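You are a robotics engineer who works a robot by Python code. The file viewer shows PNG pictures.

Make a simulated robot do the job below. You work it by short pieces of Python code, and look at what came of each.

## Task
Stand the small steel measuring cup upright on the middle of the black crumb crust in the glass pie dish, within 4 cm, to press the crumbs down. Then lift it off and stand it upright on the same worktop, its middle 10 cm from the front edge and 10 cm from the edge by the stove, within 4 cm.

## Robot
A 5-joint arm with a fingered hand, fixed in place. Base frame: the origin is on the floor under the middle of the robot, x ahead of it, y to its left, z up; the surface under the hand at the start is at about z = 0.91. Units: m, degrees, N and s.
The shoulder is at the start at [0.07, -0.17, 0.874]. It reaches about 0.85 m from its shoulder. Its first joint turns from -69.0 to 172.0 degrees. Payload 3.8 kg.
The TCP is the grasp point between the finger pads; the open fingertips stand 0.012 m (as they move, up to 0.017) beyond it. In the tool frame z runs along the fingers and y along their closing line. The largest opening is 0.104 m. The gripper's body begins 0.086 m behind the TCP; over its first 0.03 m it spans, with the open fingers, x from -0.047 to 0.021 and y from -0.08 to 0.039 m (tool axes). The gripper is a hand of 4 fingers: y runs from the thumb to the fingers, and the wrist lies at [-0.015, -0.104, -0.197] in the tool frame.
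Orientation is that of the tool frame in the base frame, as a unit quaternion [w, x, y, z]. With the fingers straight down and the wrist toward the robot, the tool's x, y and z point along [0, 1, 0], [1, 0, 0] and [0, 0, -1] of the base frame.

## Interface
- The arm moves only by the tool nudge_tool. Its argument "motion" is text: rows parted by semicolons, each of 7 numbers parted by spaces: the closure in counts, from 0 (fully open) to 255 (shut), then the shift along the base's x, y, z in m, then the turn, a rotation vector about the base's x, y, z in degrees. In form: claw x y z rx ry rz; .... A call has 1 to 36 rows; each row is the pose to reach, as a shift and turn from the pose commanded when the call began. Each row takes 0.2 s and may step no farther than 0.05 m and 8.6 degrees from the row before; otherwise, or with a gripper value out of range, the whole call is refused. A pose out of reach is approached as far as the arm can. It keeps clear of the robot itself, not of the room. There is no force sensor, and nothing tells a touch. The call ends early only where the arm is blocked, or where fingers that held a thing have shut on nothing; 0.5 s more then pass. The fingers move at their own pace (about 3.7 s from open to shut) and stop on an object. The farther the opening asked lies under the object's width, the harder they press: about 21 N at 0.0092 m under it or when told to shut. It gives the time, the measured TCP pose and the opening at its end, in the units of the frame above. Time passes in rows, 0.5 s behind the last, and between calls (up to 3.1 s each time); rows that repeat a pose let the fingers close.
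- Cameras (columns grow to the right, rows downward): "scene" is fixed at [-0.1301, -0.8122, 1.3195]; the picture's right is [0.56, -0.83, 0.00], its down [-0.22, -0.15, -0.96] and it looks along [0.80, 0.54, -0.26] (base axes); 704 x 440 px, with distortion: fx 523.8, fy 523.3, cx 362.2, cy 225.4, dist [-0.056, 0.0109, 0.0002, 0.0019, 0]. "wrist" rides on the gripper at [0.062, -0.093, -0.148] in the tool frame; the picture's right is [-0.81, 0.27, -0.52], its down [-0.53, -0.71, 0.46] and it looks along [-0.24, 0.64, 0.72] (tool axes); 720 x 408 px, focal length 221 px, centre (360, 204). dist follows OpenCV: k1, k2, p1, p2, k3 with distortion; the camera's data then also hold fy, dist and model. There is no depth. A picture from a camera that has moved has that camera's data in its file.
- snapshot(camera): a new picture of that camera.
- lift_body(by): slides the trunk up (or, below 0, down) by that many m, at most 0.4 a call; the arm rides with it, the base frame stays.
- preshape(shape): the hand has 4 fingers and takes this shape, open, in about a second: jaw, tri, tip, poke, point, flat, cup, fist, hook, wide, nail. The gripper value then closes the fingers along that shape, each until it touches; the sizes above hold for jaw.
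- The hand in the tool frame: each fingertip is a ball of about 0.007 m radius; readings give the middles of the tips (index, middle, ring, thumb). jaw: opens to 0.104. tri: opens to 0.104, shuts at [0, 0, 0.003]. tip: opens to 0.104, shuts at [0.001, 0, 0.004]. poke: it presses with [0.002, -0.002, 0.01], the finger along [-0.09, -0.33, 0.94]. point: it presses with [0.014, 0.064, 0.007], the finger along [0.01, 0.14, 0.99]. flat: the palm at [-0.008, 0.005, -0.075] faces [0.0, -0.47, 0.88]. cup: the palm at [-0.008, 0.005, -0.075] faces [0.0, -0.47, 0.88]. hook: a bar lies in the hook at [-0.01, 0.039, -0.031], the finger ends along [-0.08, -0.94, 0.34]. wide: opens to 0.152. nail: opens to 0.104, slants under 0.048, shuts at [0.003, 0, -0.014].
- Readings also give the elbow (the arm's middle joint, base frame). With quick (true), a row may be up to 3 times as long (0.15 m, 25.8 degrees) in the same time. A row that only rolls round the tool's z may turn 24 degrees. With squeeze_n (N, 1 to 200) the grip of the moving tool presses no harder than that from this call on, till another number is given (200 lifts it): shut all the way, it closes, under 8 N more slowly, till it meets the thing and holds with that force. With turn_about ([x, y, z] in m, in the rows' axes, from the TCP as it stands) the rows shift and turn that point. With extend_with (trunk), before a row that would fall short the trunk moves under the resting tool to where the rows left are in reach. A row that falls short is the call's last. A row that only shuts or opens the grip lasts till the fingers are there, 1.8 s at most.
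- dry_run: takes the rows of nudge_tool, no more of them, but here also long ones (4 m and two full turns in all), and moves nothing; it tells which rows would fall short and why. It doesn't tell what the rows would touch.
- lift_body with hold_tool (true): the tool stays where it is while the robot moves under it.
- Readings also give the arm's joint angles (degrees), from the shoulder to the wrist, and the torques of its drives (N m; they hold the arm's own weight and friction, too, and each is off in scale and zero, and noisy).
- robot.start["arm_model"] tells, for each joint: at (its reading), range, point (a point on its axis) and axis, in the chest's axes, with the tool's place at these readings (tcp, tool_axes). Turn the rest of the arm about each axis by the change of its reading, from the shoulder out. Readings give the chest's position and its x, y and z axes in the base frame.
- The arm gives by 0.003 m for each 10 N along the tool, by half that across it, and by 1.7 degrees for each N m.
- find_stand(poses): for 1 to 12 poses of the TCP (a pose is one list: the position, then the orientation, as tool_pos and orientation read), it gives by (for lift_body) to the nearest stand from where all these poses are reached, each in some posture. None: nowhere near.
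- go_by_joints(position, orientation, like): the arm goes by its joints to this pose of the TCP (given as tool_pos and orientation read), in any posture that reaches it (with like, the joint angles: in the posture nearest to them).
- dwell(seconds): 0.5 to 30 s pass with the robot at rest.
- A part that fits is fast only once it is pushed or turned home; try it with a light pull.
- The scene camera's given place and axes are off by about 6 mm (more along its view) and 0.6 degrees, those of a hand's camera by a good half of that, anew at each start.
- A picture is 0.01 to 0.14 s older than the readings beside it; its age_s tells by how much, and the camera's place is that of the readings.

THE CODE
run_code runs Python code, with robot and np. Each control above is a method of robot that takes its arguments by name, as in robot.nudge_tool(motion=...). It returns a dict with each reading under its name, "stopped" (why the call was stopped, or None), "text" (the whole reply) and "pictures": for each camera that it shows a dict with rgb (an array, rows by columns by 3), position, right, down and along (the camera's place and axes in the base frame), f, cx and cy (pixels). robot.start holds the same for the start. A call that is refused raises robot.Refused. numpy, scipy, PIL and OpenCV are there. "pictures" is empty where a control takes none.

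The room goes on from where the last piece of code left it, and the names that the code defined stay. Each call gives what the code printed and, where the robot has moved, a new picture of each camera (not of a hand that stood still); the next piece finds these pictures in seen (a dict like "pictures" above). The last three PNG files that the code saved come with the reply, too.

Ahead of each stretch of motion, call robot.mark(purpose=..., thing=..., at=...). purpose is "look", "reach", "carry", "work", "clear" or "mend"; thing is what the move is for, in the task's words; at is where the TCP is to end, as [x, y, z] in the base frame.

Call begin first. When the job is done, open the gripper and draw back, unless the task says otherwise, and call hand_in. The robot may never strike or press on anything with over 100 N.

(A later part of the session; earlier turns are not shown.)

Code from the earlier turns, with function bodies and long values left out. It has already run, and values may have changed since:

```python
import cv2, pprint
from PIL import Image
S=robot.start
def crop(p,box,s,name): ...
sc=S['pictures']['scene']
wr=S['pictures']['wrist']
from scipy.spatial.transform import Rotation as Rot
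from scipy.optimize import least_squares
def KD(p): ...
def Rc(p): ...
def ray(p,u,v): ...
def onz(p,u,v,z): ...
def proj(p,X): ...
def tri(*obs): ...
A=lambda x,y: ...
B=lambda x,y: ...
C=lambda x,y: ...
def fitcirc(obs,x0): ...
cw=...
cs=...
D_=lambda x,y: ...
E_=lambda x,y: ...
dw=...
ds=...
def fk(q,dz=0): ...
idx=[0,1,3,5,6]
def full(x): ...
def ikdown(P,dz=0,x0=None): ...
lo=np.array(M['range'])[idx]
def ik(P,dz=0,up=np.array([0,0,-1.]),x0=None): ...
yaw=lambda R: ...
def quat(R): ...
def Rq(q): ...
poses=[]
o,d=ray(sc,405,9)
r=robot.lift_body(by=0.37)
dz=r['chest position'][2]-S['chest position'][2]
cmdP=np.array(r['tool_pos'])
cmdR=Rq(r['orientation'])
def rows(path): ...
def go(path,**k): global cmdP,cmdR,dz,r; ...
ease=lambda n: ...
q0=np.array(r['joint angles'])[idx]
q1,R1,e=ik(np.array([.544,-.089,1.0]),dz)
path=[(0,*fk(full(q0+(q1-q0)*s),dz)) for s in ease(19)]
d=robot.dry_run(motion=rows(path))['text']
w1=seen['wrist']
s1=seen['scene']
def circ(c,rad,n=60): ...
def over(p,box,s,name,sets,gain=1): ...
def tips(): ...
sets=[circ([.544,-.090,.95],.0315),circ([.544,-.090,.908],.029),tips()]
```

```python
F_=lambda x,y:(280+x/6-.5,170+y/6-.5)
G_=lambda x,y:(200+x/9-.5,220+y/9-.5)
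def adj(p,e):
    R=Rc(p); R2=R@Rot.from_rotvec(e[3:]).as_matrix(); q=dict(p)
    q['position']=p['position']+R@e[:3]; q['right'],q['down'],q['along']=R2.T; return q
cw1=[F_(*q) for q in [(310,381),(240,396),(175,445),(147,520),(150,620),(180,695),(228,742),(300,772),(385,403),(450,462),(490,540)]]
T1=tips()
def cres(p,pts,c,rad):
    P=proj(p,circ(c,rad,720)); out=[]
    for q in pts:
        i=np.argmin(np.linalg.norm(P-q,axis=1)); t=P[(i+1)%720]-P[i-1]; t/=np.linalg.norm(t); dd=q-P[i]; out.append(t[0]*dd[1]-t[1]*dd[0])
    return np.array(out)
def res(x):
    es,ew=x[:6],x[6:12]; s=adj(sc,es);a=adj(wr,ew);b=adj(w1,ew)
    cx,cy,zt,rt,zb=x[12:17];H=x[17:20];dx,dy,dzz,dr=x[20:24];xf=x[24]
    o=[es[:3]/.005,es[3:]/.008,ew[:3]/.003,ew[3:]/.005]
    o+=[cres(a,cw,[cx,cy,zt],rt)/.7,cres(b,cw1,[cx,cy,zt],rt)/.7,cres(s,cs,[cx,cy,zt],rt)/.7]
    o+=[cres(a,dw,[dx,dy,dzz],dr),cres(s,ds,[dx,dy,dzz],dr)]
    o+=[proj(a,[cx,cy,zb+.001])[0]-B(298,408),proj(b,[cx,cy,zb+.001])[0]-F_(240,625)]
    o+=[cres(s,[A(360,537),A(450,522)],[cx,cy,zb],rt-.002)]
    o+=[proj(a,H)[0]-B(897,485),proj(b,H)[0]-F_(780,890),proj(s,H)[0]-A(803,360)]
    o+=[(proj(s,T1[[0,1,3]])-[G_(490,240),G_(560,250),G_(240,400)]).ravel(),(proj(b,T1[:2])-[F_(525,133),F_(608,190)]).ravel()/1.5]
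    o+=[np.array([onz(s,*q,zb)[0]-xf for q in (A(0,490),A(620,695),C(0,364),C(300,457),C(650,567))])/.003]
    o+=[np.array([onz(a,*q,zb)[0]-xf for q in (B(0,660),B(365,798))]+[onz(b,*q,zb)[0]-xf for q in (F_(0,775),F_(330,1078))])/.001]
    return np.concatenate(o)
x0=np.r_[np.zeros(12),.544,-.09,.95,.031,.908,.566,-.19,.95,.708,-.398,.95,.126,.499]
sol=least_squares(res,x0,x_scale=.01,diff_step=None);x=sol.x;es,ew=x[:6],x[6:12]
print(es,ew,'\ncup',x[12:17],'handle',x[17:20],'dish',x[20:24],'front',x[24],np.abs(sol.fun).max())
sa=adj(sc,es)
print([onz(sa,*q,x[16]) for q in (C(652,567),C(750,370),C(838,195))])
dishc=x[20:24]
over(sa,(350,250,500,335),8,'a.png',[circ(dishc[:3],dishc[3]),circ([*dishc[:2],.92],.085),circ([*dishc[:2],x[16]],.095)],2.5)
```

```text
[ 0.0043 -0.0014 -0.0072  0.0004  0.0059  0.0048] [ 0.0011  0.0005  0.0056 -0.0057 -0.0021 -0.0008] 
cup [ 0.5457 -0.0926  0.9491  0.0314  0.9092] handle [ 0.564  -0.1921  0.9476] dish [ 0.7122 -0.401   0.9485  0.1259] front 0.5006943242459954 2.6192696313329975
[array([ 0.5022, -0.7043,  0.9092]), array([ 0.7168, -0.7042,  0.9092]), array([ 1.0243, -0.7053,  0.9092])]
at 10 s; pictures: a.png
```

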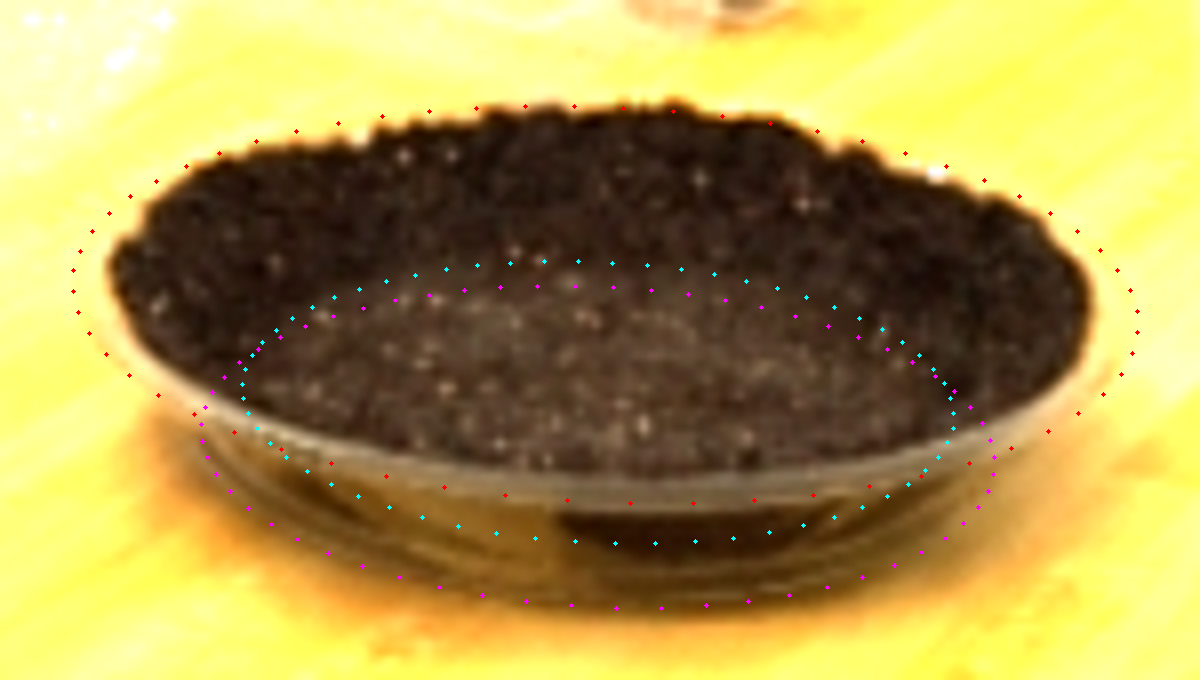

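```python
UP=np.array([0,0,-1.])
def mk(pts,gs):
    x=np.array(r['joint angles'])[idx]; out=[]
    for P,g in zip(pts,np.broadcast_to(gs,len(pts))):
        x,R,e=ik(np.array(P),dz,UP,np.clip(x,lo[:,0]+.01,lo[:,1]-.01)); assert e<.01,(P,e); out.append((int(g),np.array(P),R))
    return out
Pg=np.array([.5455,-.092,.938])
pts=[cmdP+(Pg-cmdP)*s for s in ease(6)]
path=mk(pts+[Pg,Pg],[5,10,15,20,25,30,255,255])
go(path,squeeze_n=14)
```

```text
t: 13.6
tool_pos: [0.5466, -0.0924, 0.939]
orientation: [0.0, 0.614, 0.79, -0.002]
finger_gap: 0.0521
shape: tri
fingertips: [[0.0091, 0.0328, 0.0038], [-0.0087, 0.0341, 0.0044], [-0.0255, -0.007, -0.0607], [0.0, -0.0351, 0.0035]]
joint angles: [23.9, -8.6, 0.0, 113.2, 0.0, -101.1, -13.5]
joint torques: [11.3, -4.4, -0.92, 5.03, 0.0, 0.64, -0.02]
elbow: [0.2323, -0.1198, 0.949]
joints allow a turn about the tool's z of: [0.0, 0.0]
trunk travel left (down, up): [-0.697, 0.243]
chest position: [-0.0001, 0.0, 1.2441]
chest axes: [[1.0, 0.0, -0.0001], [0.0, 1.0, 0.0001], [0.0001, -0.0001, 1.0]]
at 14 s; pictures: scene, wrist
```

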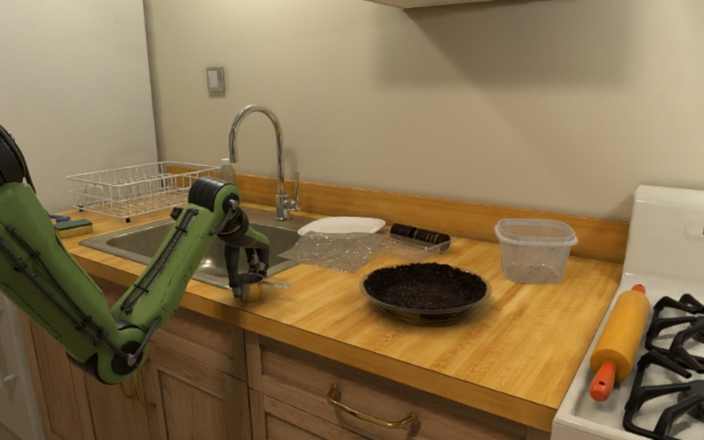

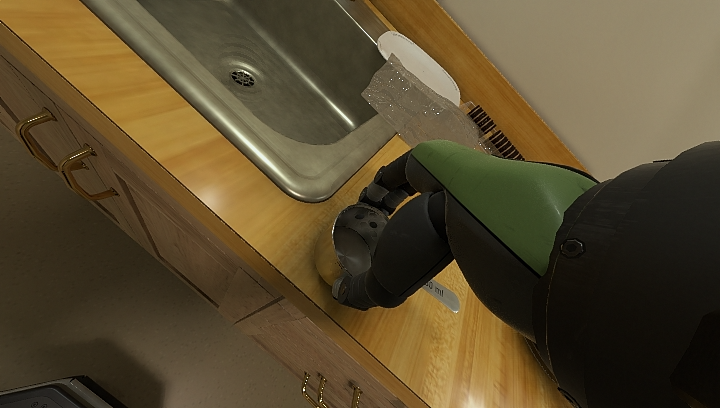

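```python
w2=adj(seen['wrist'],ew);s2=adj(seen['scene'],es)
sets=[circ([.5457,-.0926,.9491],.0314),circ([.5457,-.0926,.909],.029),tips()]
over(w2,(300,170,480,330),6,'a.png',sets,1.8)
over(s2,(200,220,310,320),9,'b.png',sets,1.5)
Pt,Rt=np.array(r['tool_pos']),Rq(r['orientation'])
cupT=[(X-Pt)@Rt for X in sets[:2]]
```

```text
at 14 s; pictures: a.png, b.png
```

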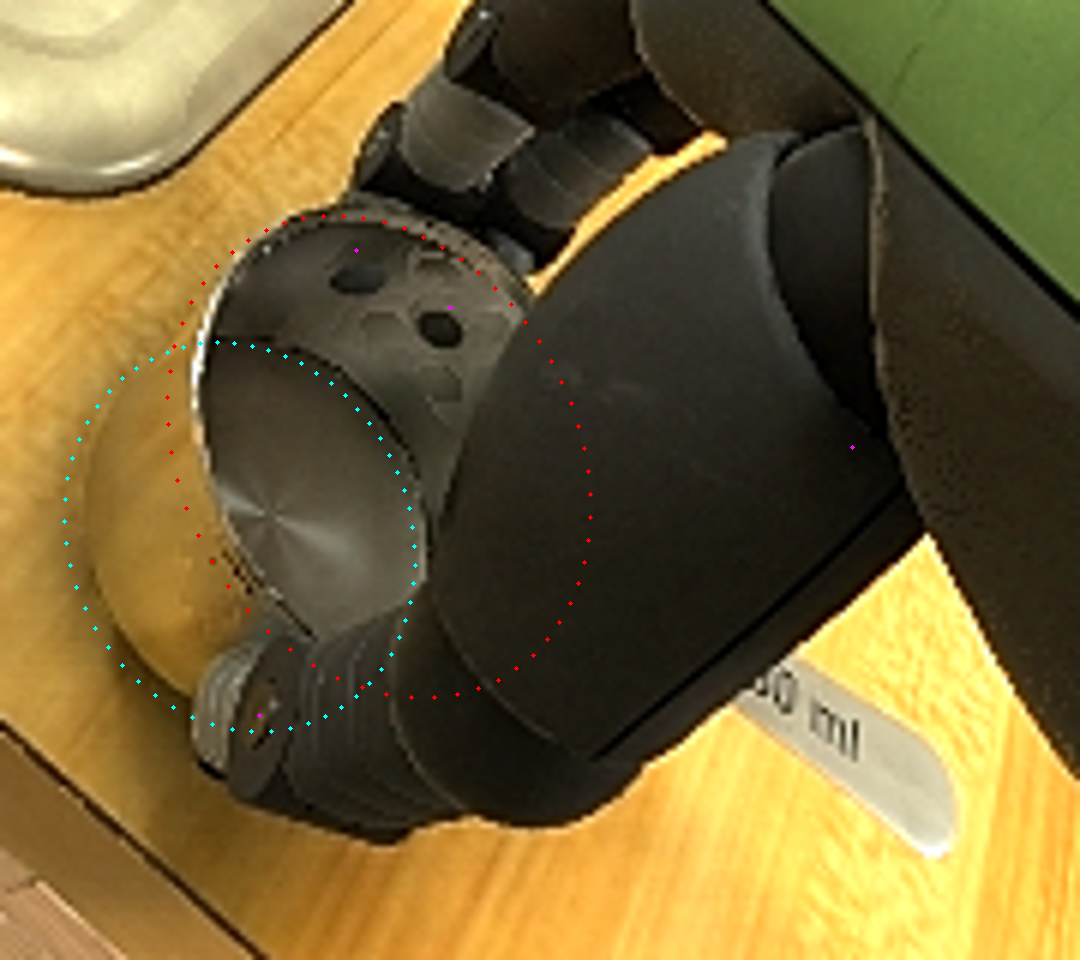

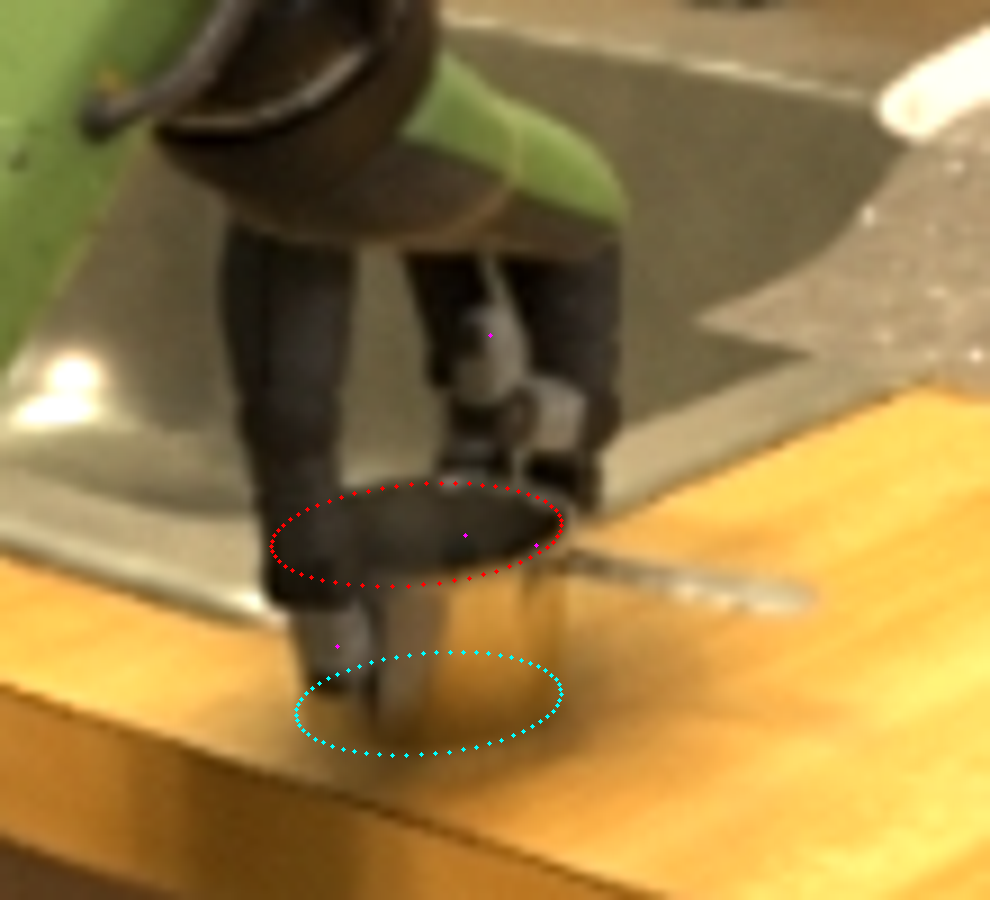

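```python
from math import comb
def arc(P0,P1,zt,n):
    P0=np.array(P0);P1=np.array(P1);a=np.r_[P0[:2],zt];b=np.r_[P1[:2],zt]
    cp=np.array([P0,a,a,a,b,b,b,P1]);m=len(cp)-1
    t=np.linspace(0,1,400);Q=sum(comb(m,i)*(t**i*(1-t)**(m-i))[:,None]*cp[i] for i in range(m+1))
    L=np.r_[0,np.cumsum(np.linalg.norm(np.diff(Q,axis=0),axis=1))]
    return [np.array([np.interp(s*L[-1],L,Q[:,k]) for k in range(3)]) for s in ease(n)]
robot.mark(purpose="carry",thing="small steel measuring cup",at=[0.713,-0.400,0.949])
path=mk(arc(cmdP,[.713,-.400,.962],1.015,20),255)
print(np.array([[*p[1],yaw(p[2])] for p in path]))
d=robot.dry_run(motion=rows(path))['text'];print(d)
if d.startswith('every row'): go(path)
def cupnow(): return [np.array(r['tool_pos'])+X@Rq(r['orientation']).T for X in cupT]
def snap(c): return robot.snapshot(camera=c)['pictures'][c]
w3=adj(snap('wrist'),ew);s3=adj(snap('scene'),es)
over(w3,(300,170,480,330),6,'a.png',cupnow(),1.8)
over(s3,(350,230,500,335),7,'b.png',cupnow(),2)
```

```text
[[  0.5455  -0.092    0.9407  14.1533]
 [  0.5455  -0.092    0.9488  14.2626]
 [  0.5455  -0.0921   0.962   14.41  ]
 [  0.5461  -0.0931   0.98    14.3489]
 [  0.5512  -0.1024   0.999   12.1615]
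 [  0.563   -0.1241   1.0074   6.9881]
 [  0.577   -0.1499   1.0109   1.179 ]
 [  0.5922  -0.1779   1.0126  -4.7115]
 [  0.6083  -0.2074   1.0135 -10.4059]
 [  0.6247  -0.2377   1.0139 -15.6785]
 [  0.6412  -0.268    1.014  -20.3474]
 [  0.6573  -0.2975   1.0137 -24.2836]
 [  0.6725  -0.3255   1.0129 -27.4189]
 [  0.6866  -0.3514   1.0115 -29.7481]
 [  0.6991  -0.3744   1.0087 -31.325 ]
 [  0.7092  -0.3929   1.0017 -32.2494]
 [  0.7128  -0.3996   0.986  -32.5687]
 [  0.713   -0.4      0.9728 -32.6173]
 [  0.713   -0.4      0.9647 -32.6161]
 [  0.713   -0.4      0.962  -32.6116]]
every row is in reach
fingertips at the last pose, as now bent (base frame): [[0.746, -0.41, 0.959], [0.737, -0.426, 0.959], [0.694, -0.417, 1.025], [0.684, -0.381, 0.96]]
t: 17.9
tool_pos: [0.7148, -0.3997, 0.9624]
orientation: [-0.001, 0.877, 0.481, -0.002]
finger_gap: 0.0523
shape: tri
fingertips: [[0.0091, 0.0328, 0.0038], [-0.0087, 0.0341, 0.0044], [-0.0246, -0.0038, -0.0669], [0.0, -0.0351, 0.0035]]
joint angles: [56.1, 20.5, 0.0, 52.4, 0.0, -75.0, 18.8]
joint torques: [18.34, 1.37, -0.7, 6.07, -0.05, 0.73, 0.08]
elbow: [0.351, -0.2863, 1.0909]
joints allow a turn about the tool's z of: [0.0, 0.0]
trunk travel left (down, up): [-0.697, 0.243]
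chest position: [0.0, -0.0003, 1.2441]
chest axes: [[1.0, 0.0, -0.0001], [0.0, 1.0, 0.0003], [0.0001, -0.0003, 1.0]]
at 18 s; pictures: scene, wrist, a.png, b.png
```

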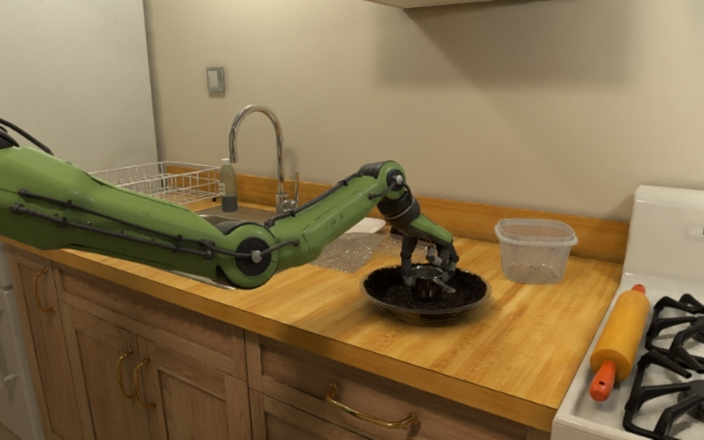

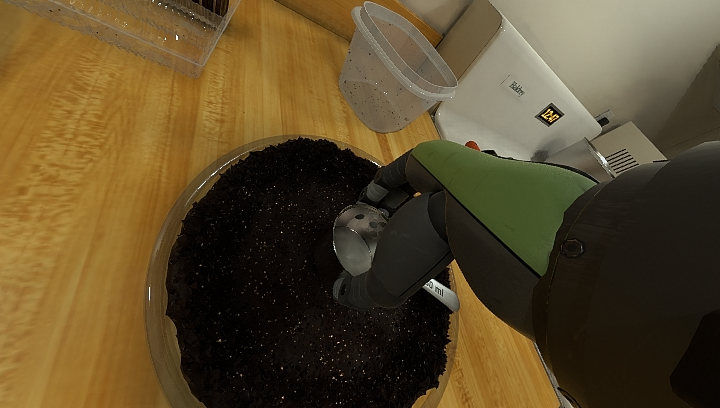

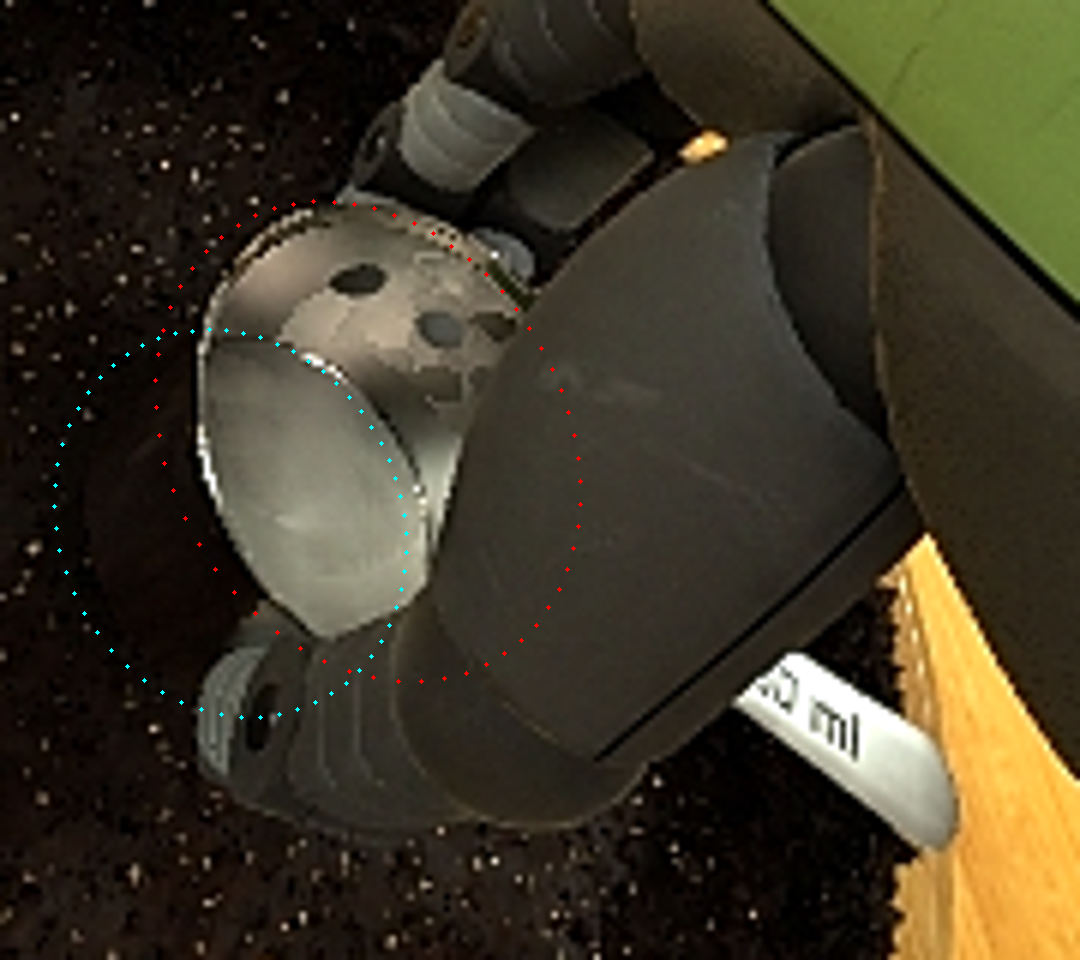

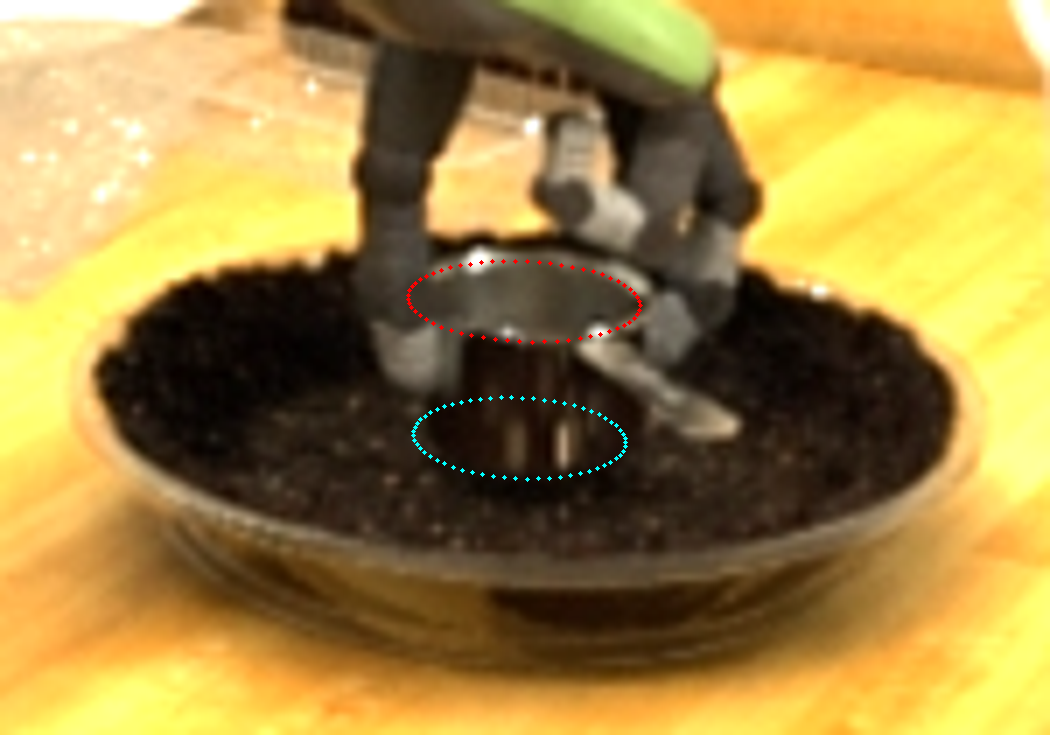

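```python
robot.mark(purpose="work",thing="black crumb crust, pressed with the measuring cup",at=[0.712,-0.400,0.946])
tq0=np.array(r['joint torques'])
P1=np.array([.712,-.400,.946])
go(mk([cmdP+(P1-cmdP)*s for s in ease(5)],255))
print(np.array(r['joint torques'])-tq0)
w4=adj(snap('wrist'),ew);s4=adj(snap('scene'),es)
over(w4,(300,170,480,330),6,'a.png',cupnow(),1.8)
over(s4,(350,230,500,335),7,'b.png',cupnow(),2)
over(w4,(100,100,520,408),2,'c.png',[circ(dishc[:3],dishc[3])],1.5)
```

```text
t: 19.3
tool_pos: [0.7128, -0.4007, 0.9492]
orientation: [0.002, 0.877, 0.481, -0.001]
finger_gap: 0.0517
shape: tri
fingertips: [[0.0085, 0.0316, 0.004], [-0.0087, 0.0341, 0.0044], [-0.0246, -0.0038, -0.0669], [-0.0005, -0.0346, 0.0032]]
joint angles: [54.9, 20.4, 0.0, 51.9, 0.0, -73.0, 19.2]
joint torques: [15.05, 1.33, -1.49, 5.1, 0.0, 0.41, 0.12]
elbow: [0.3454, -0.2873, 1.0874]
joints allow a turn about the tool's z of: [0.0, 0.0]
trunk travel left (down, up): [-0.697, 0.243]
chest position: [-0.0008, 0.0002, 1.2442]
chest axes: [[1.0, 0.0, 0.0005], [0.0, 1.0, -0.0001], [-0.0005, 0.0001, 1.0]]
[-3.29 -0.04 -0.79 -0.97  0.05 -0.32  0.04]
at 19 s; pictures: scene, wrist, a.png, b.png, c.png
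```

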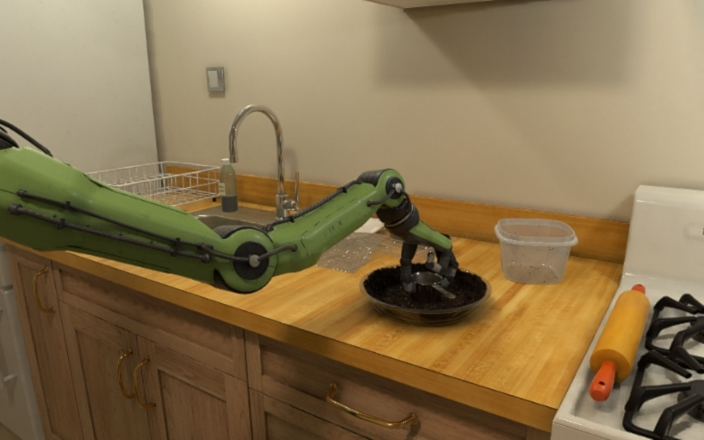

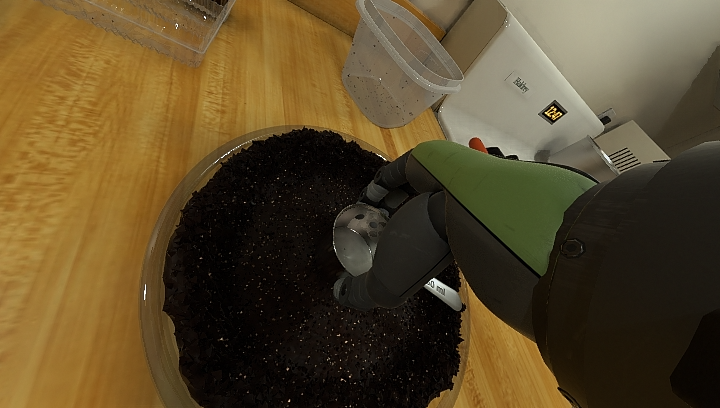

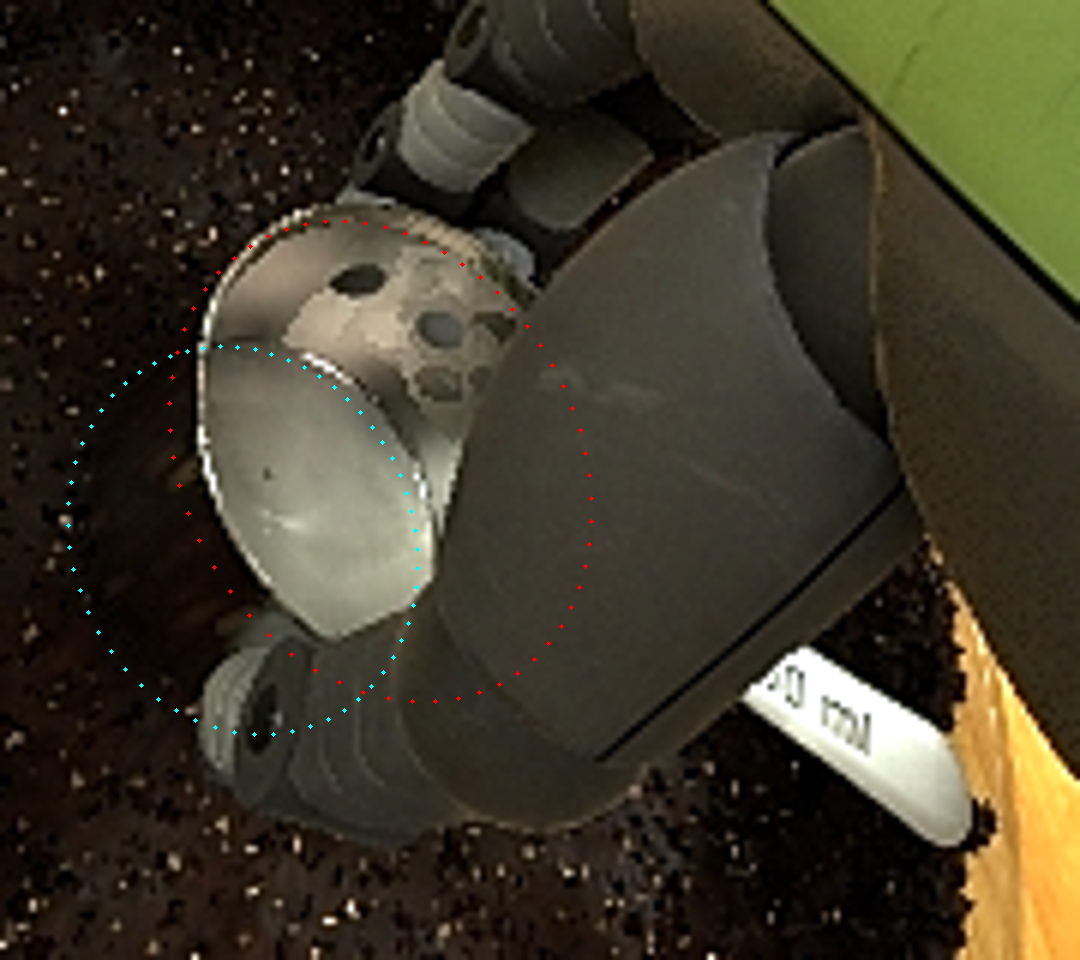

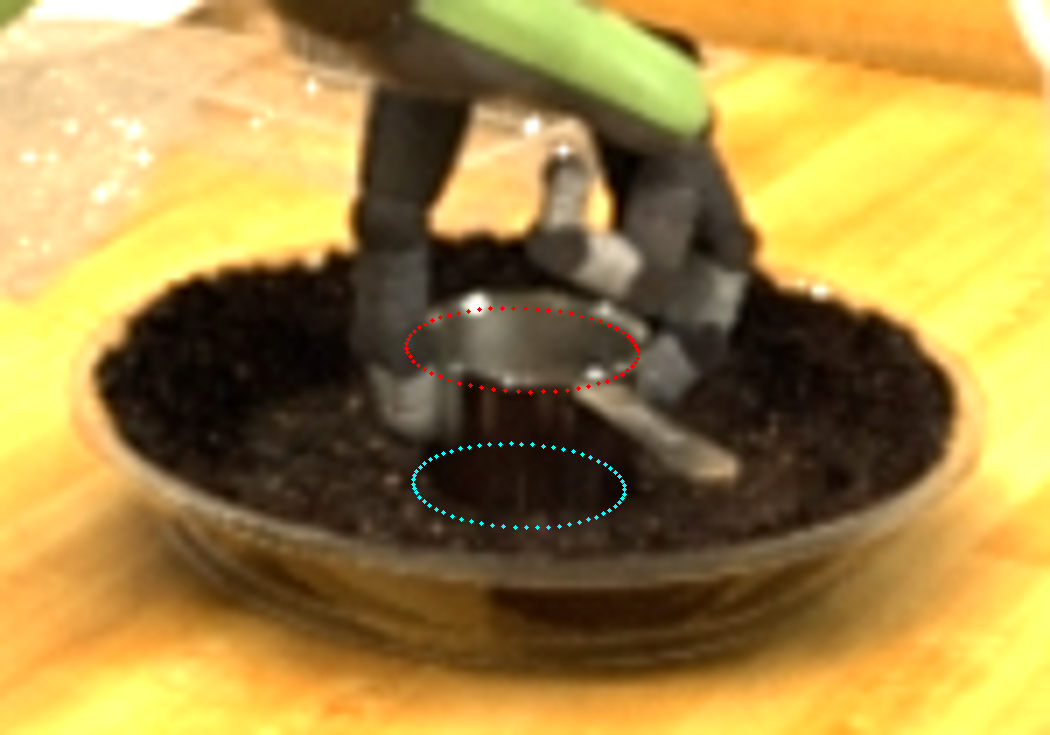

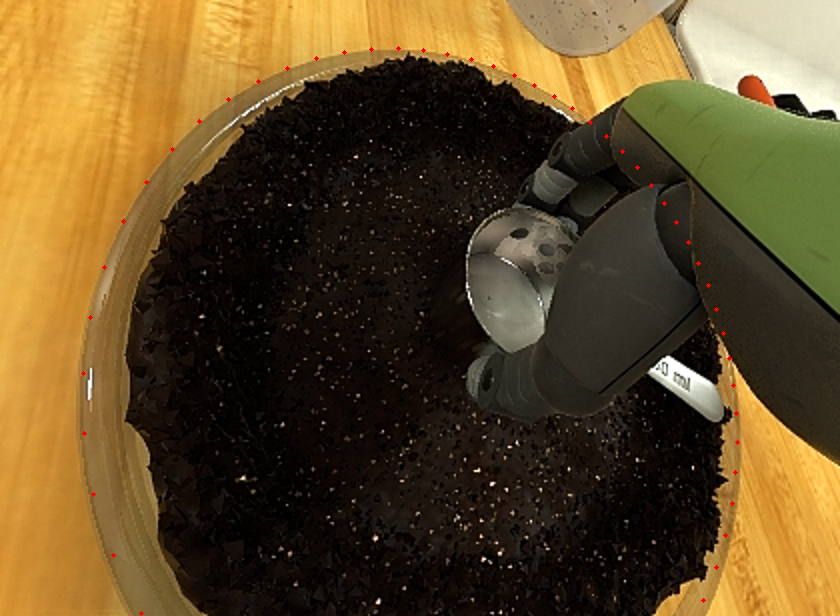

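```python
Z=lambda z:np.array([.712,-.400,z])
go(mk([Z(.945),Z(.944),Z(.944),Z(.944),Z(.9465),Z(.949),Z(.949)],[255]*6+[45]))
r=robot.dwell(seconds=1.5);print(r['t'],r['finger_gap'],r['tool_pos'])
w5=adj(snap('wrist'),ew);s5=adj(snap('scene'),es)
over(w5,(300,170,480,330),6,'a.png',cupnow(),1.8)
over(s5,(350,230,500,335),7,'b.png',cupnow(),2)
```

```text
t: 21.9
tool_pos: [0.7107, -0.4014, 0.9496]
orientation: [0.0, 0.877, 0.481, -0.002]
finger_gap: 0.086
shape: tri
fingertips: [[0.0088, 0.0501, 0.0039], [-0.0084, 0.0504, 0.0037], [-0.0247, -0.0068, -0.0549], [0.0, -0.0508, 0.0037]]
joint angles: [54.9, 20.4, 0.0, 52.2, 0.0, -73.5, 19.2]
joint torques: [17.82, 1.68, -0.75, 6.03, 0.06, 0.61, 0.09]
elbow: [0.3483, -0.2899, 1.0848]
joints allow a turn about the tool's z of: [0.0, 0.0]
trunk travel left (down, up): [-0.697, 0.243]
chest position: [-0.0001, -0.0001, 1.2441]
chest axes: [[1.0, 0.0, -0.0001], [0.0, 1.0, 0.0002], [0.0001, -0.0002, 1.0]]
23.4 0.086 [0.7107, -0.4013, 0.9497]
at 23 s; pictures: scene, wrist, a.png, b.png
```

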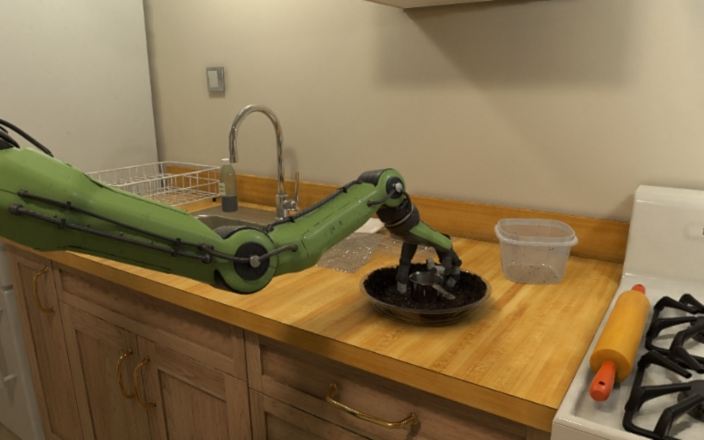

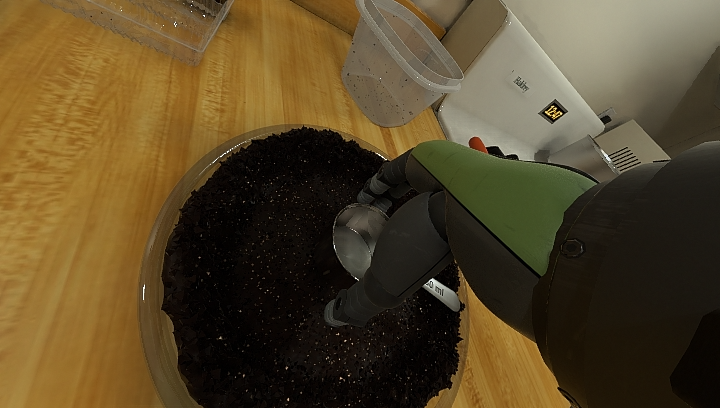

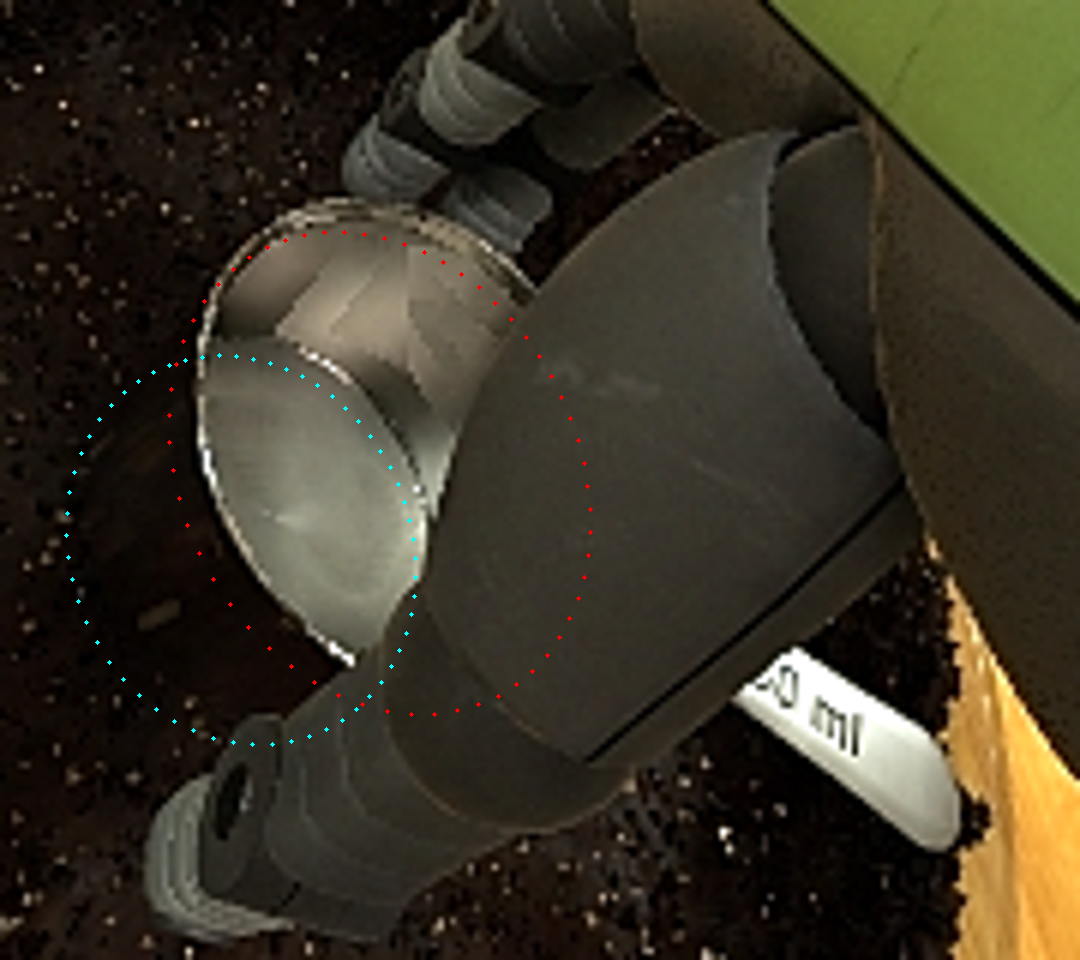

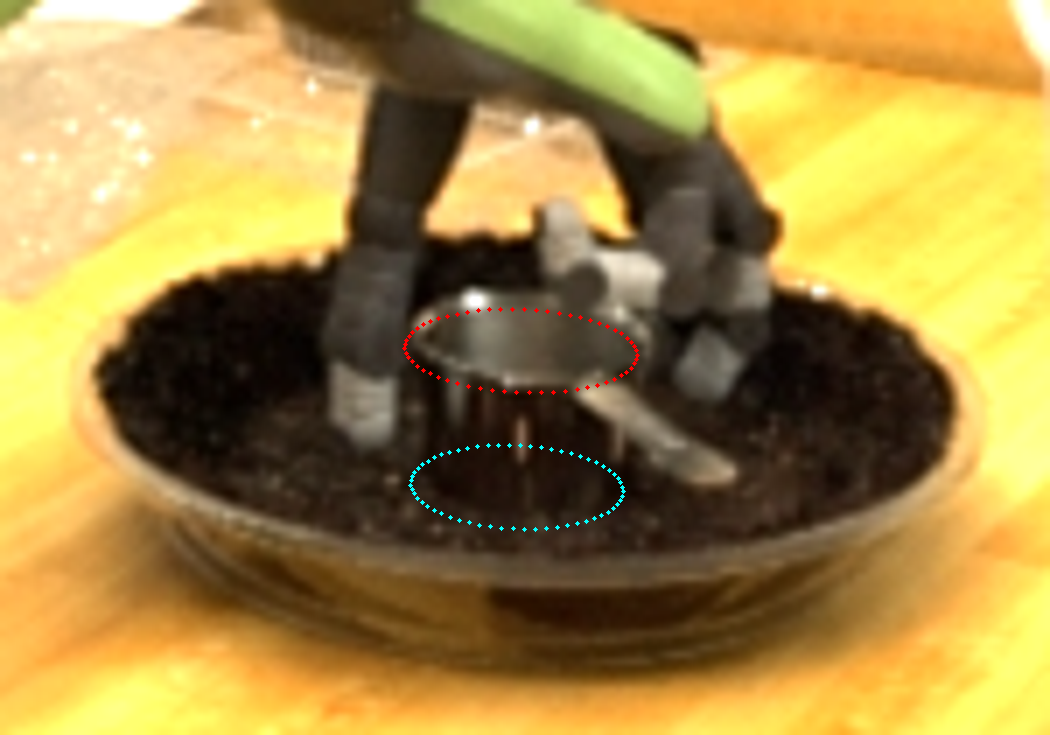

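```python
print('stove edge in wrist picture',[onz(w3,*q,.909) for q in ((428,112),(441,138),(536,345),(562,404))])
robot.mark(purpose="reach",thing="small steel measuring cup",at=[0.712,-0.400,0.949])
go([(255,cmdP,cmdR)]*2)
assert .046<r['finger_gap']<.06
Pf=np.array([.601,-.603,.938])
robot.mark(purpose="carry",thing="small steel measuring cup",at=Pf.tolist())
path=mk(arc(cmdP,Pf,1.015,19),255)
print(np.array([[*p[1],yaw(p[2])] for p in path]))
d=robot.dry_run(motion=rows(path))['text'];print(d)
if d.startswith('every row'): go(path)
w6=adj(snap('wrist'),ew);s6=adj(snap('scene'),es)
over(w6,(300,170,480,330),6,'a.png',cupnow(),1.5)
over(s6,(440,290,590,420),7,'b.png',cupnow(),1.3)
```

```text
stove edge in wrist picture [array([ 1.0372, -0.7014,  0.909 ]), array([ 0.9609, -0.7072,  0.909 ]), array([ 0.5655, -0.7131,  0.909 ]), array([ 0.4968, -0.7114,  0.909 ])]
t: 25.5
tool_pos: [0.7108, -0.4013, 0.9496]
orientation: [0.0, 0.877, 0.481, -0.002]
finger_gap: 0.0515
shape: tri
fingertips: [[0.0098, 0.0337, 0.0035], [-0.0088, 0.0333, 0.0044], [-0.0257, -0.0065, -0.0614], [0.0001, -0.0353, 0.0033]]
joint angles: [54.9, 20.4, 0.0, 52.2, 0.0, -73.4, 19.2]
joint torques: [17.62, 1.79, -0.73, 5.92, 0.04, 0.66, 0.02]
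elbow: [0.3483, -0.2899, 1.0848]
joints allow a turn about the tool's z of: [0.0, 0.0]
trunk travel left (down, up): [-0.697, 0.243]
chest position: [-0.0001, -0.0002, 1.2441]
chest axes: [[1.0, 0.0, -0.0001], [0.0, 1.0, 0.0002], [0.0001, -0.0002, 1.0]]
[[  0.712   -0.4      0.9513 -32.6999]
 [  0.712   -0.4      0.9581 -32.7282]
 [  0.712   -0.4      0.9693 -32.7536]
 [  0.7116  -0.4007   0.9845 -32.8256]
 [  0.7082  -0.407    1.0014 -33.7906]
 [  0.6984  -0.4248   1.0094 -36.7182]
 [  0.6868  -0.4461   1.0122 -40.3267]
 [  0.6742  -0.4692   1.0134 -44.2612]
 [  0.661   -0.4933   1.0139 -48.3543]
 [  0.6476  -0.5177   1.0137 -52.441 ]
 [  0.6344  -0.5418   1.0129 -56.3561]
 [  0.6218  -0.5649   1.0109 -59.9504]
 [  0.6104  -0.5859   1.006  -63.0976]
 [  0.6027  -0.6      0.9921 -65.2956]
 [  0.6012  -0.6027   0.9736 -65.8833]
 [  0.601   -0.603    0.9583 -65.9488]
 [  0.601   -0.603    0.9471 -65.8785]
 [  0.601   -0.603    0.9403 -65.7941]
 [  0.601   -0.603    0.938  -65.7589]]
every row is in reach
fingertips at the last pose, as now bent (base frame): [[0.623, -0.63, 0.935], [0.607, -0.638, 0.935], [0.576, -0.607, 1.001], [0.587, -0.571, 0.936]]
t: 29.6
tool_pos: [0.6017, -0.6046, 0.9383]
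orientation: [0.0, 0.977, 0.212, 0.0]
finger_gap: 0.0506
shape: tri
fingertips: [[0.0094, 0.0311, 0.0041], [-0.0092, 0.0328, 0.0043], [-0.0254, -0.004, -0.0655], [-0.0012, -0.0348, 0.0032]]
joint angles: [51.2, 38.3, 0.0, 46.1, 0.0, -73.9, 40.2]
joint torques: [14.31, 4.97, -0.81, 5.51, 0.0, 0.68, 0.11]
elbow: [0.2945, -0.379, 1.099]
joints allow a turn about the tool's z of: [0.0, 0.0]
trunk travel left (down, up): [-0.697, 0.243]
chest position: [-0.0001, -0.0003, 1.2441]
chest axes: [[1.0, 0.0, -0.0001], [0.0, 1.0, 0.0003], [0.0001, -0.0003, 1.0]]
at 30 s; pictures: scene, wrist, a.png, b.png
```

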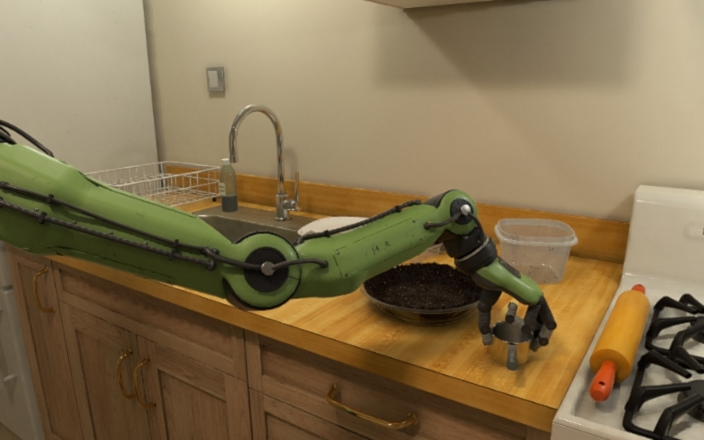

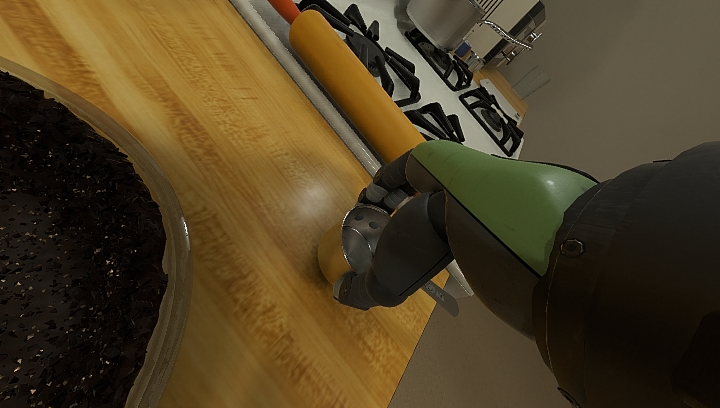

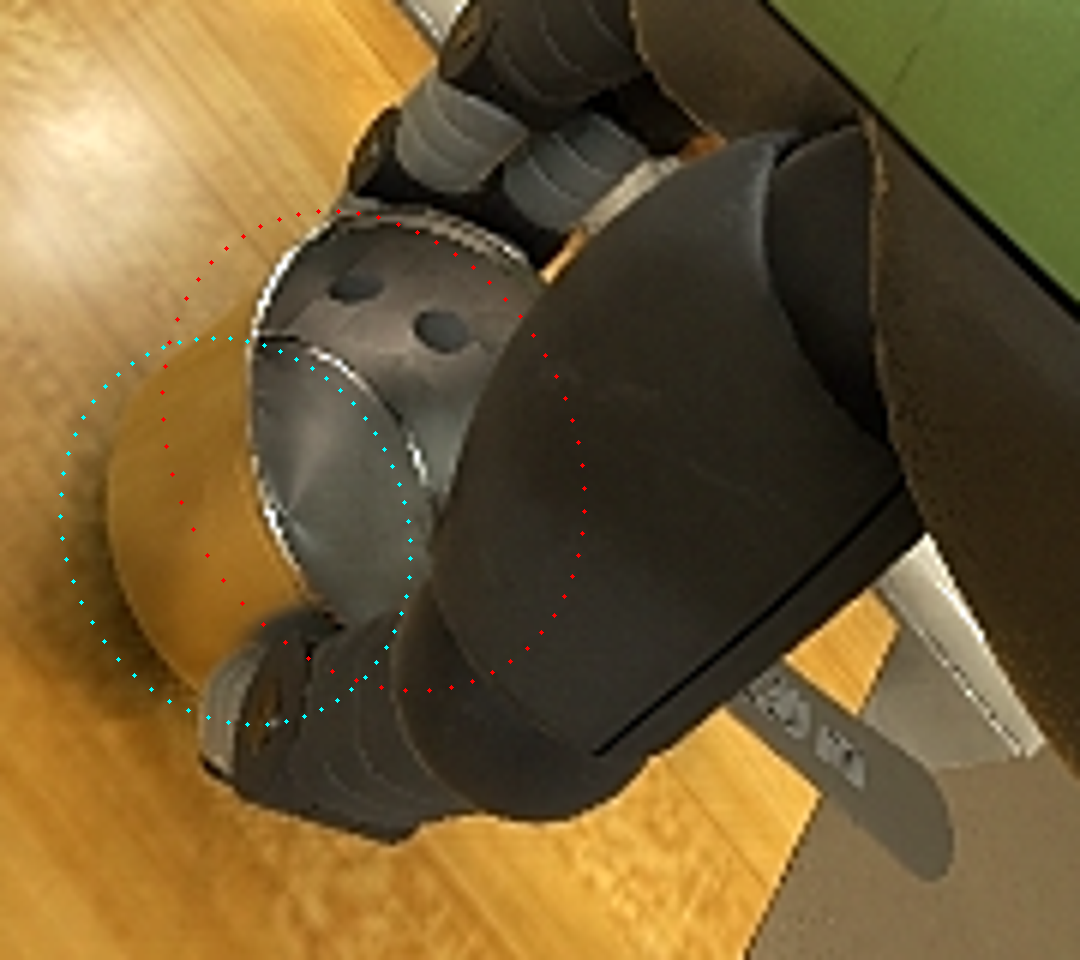

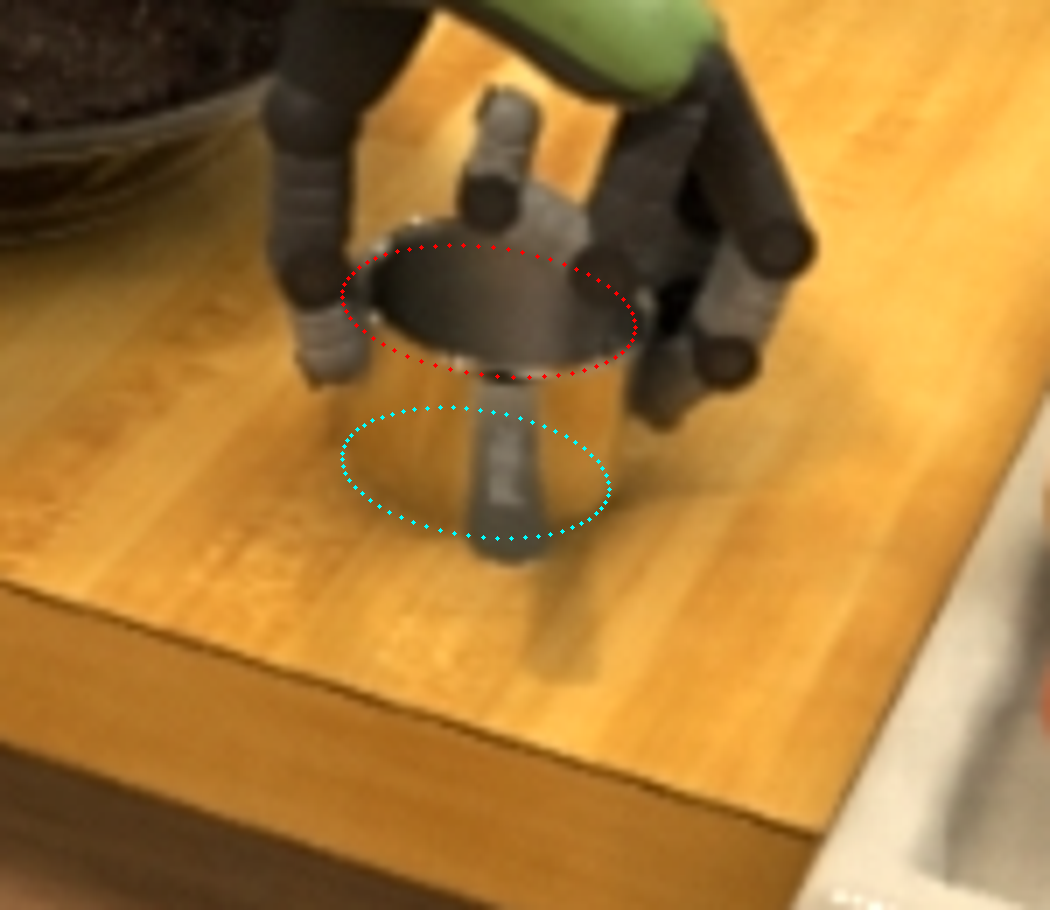

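```python
Pl=np.array([.601,-.603,.936])
go(mk([Pl+[0,0,.001],Pl],255))
Pu=np.array([.595,-.595,1.07])
robot.mark(purpose="clear",thing="small steel measuring cup",at=Pu.tolist())
path=[(0,cmdP,cmdR)]+mk([Pl+(Pu-Pl)*np.array([s*s,s*s,s]) for s in ease(8)],0)
d=robot.dry_run(motion=rows(path))['text'];print(d)
if d.startswith('every row'): go(path)
w7=adj(snap('wrist'),ew);s7=adj(snap('scene'),es)
tg=[circ([.601,-.604,.949],.030),circ([.601,-.604,.909],.028),np.array([[.501,y,.909] for y in np.linspace(-.704,-.5,20)]+[[x_,-.704,.909] for x_ in np.linspace(.501,.8,30)])]
over(w7,(220,220,460,408),4,'a.png',tg,1.5)
over(s7,(440,290,590,420),7,'b.png',tg,1.3)
```

```text
t: 30.4
tool_pos: [0.6016, -0.6046, 0.9363]
orientation: [0.0, 0.978, 0.21, 0.0]
finger_gap: 0.0506
shape: tri
fingertips: [[0.0094, 0.0311, 0.0041], [-0.0092, 0.0328, 0.0043], [-0.0254, -0.004, -0.0655], [-0.0012, -0.0348, 0.0032]]
joint angles: [50.9, 38.3, 0.0, 46.1, 0.0, -73.7, 40.4]
joint torques: [15.04, 5.57, -0.87, 5.24, 0.02, 0.55, -0.03]
elbow: [0.2982, -0.3798, 1.1]
joints allow a turn about the tool's z of: [0.0, 0.0]
trunk travel left (down, up): [-0.697, 0.243]
chest position: [-0.0001, -0.0002, 1.2441]
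chest axes: [[1.0, 0.0, -0.0001], [0.0, 1.0, 0.0003], [0.0001, -0.0003, 1.0]]
every row is in reach
fingertips at the last pose, as now bent (base frame): [[0.617, -0.619, 1.067], [0.602, -0.629, 1.067], [0.571, -0.603, 1.137], [0.579, -0.564, 1.068]]
t: 34.0
tool_pos: [0.5954, -0.5964, 1.0694]
orientation: [0.001, 0.974, 0.225, 0.0]
finger_gap: 0.0976
shape: tri
fingertips: [[0.0081, 0.0574, 0.0031], [-0.0092, 0.0592, 0.0034], [-0.0257, -0.0066, -0.0547], [0.0001, -0.0598, 0.0014]]
joint angles: [60.1, 40.8, 0.0, 57.2, 0.0, -91.2, 32.6]
joint torques: [15.19, 4.39, -0.66, 5.06, 0.02, 0.61, -0.02]
elbow: [0.3077, -0.3909, 1.1414]
joints allow a turn about the tool's z of: [0.0, 0.0]
trunk travel left (down, up): [-0.697, 0.243]
chest position: [-0.0002, -0.0003, 1.2441]
chest axes: [[1.0, 0.0, 0.0], [0.0, 1.0, 0.0003], [0.0, -0.0003, 1.0]]
at 34 s; pictures: scene, wrist, a.png, b.png
```

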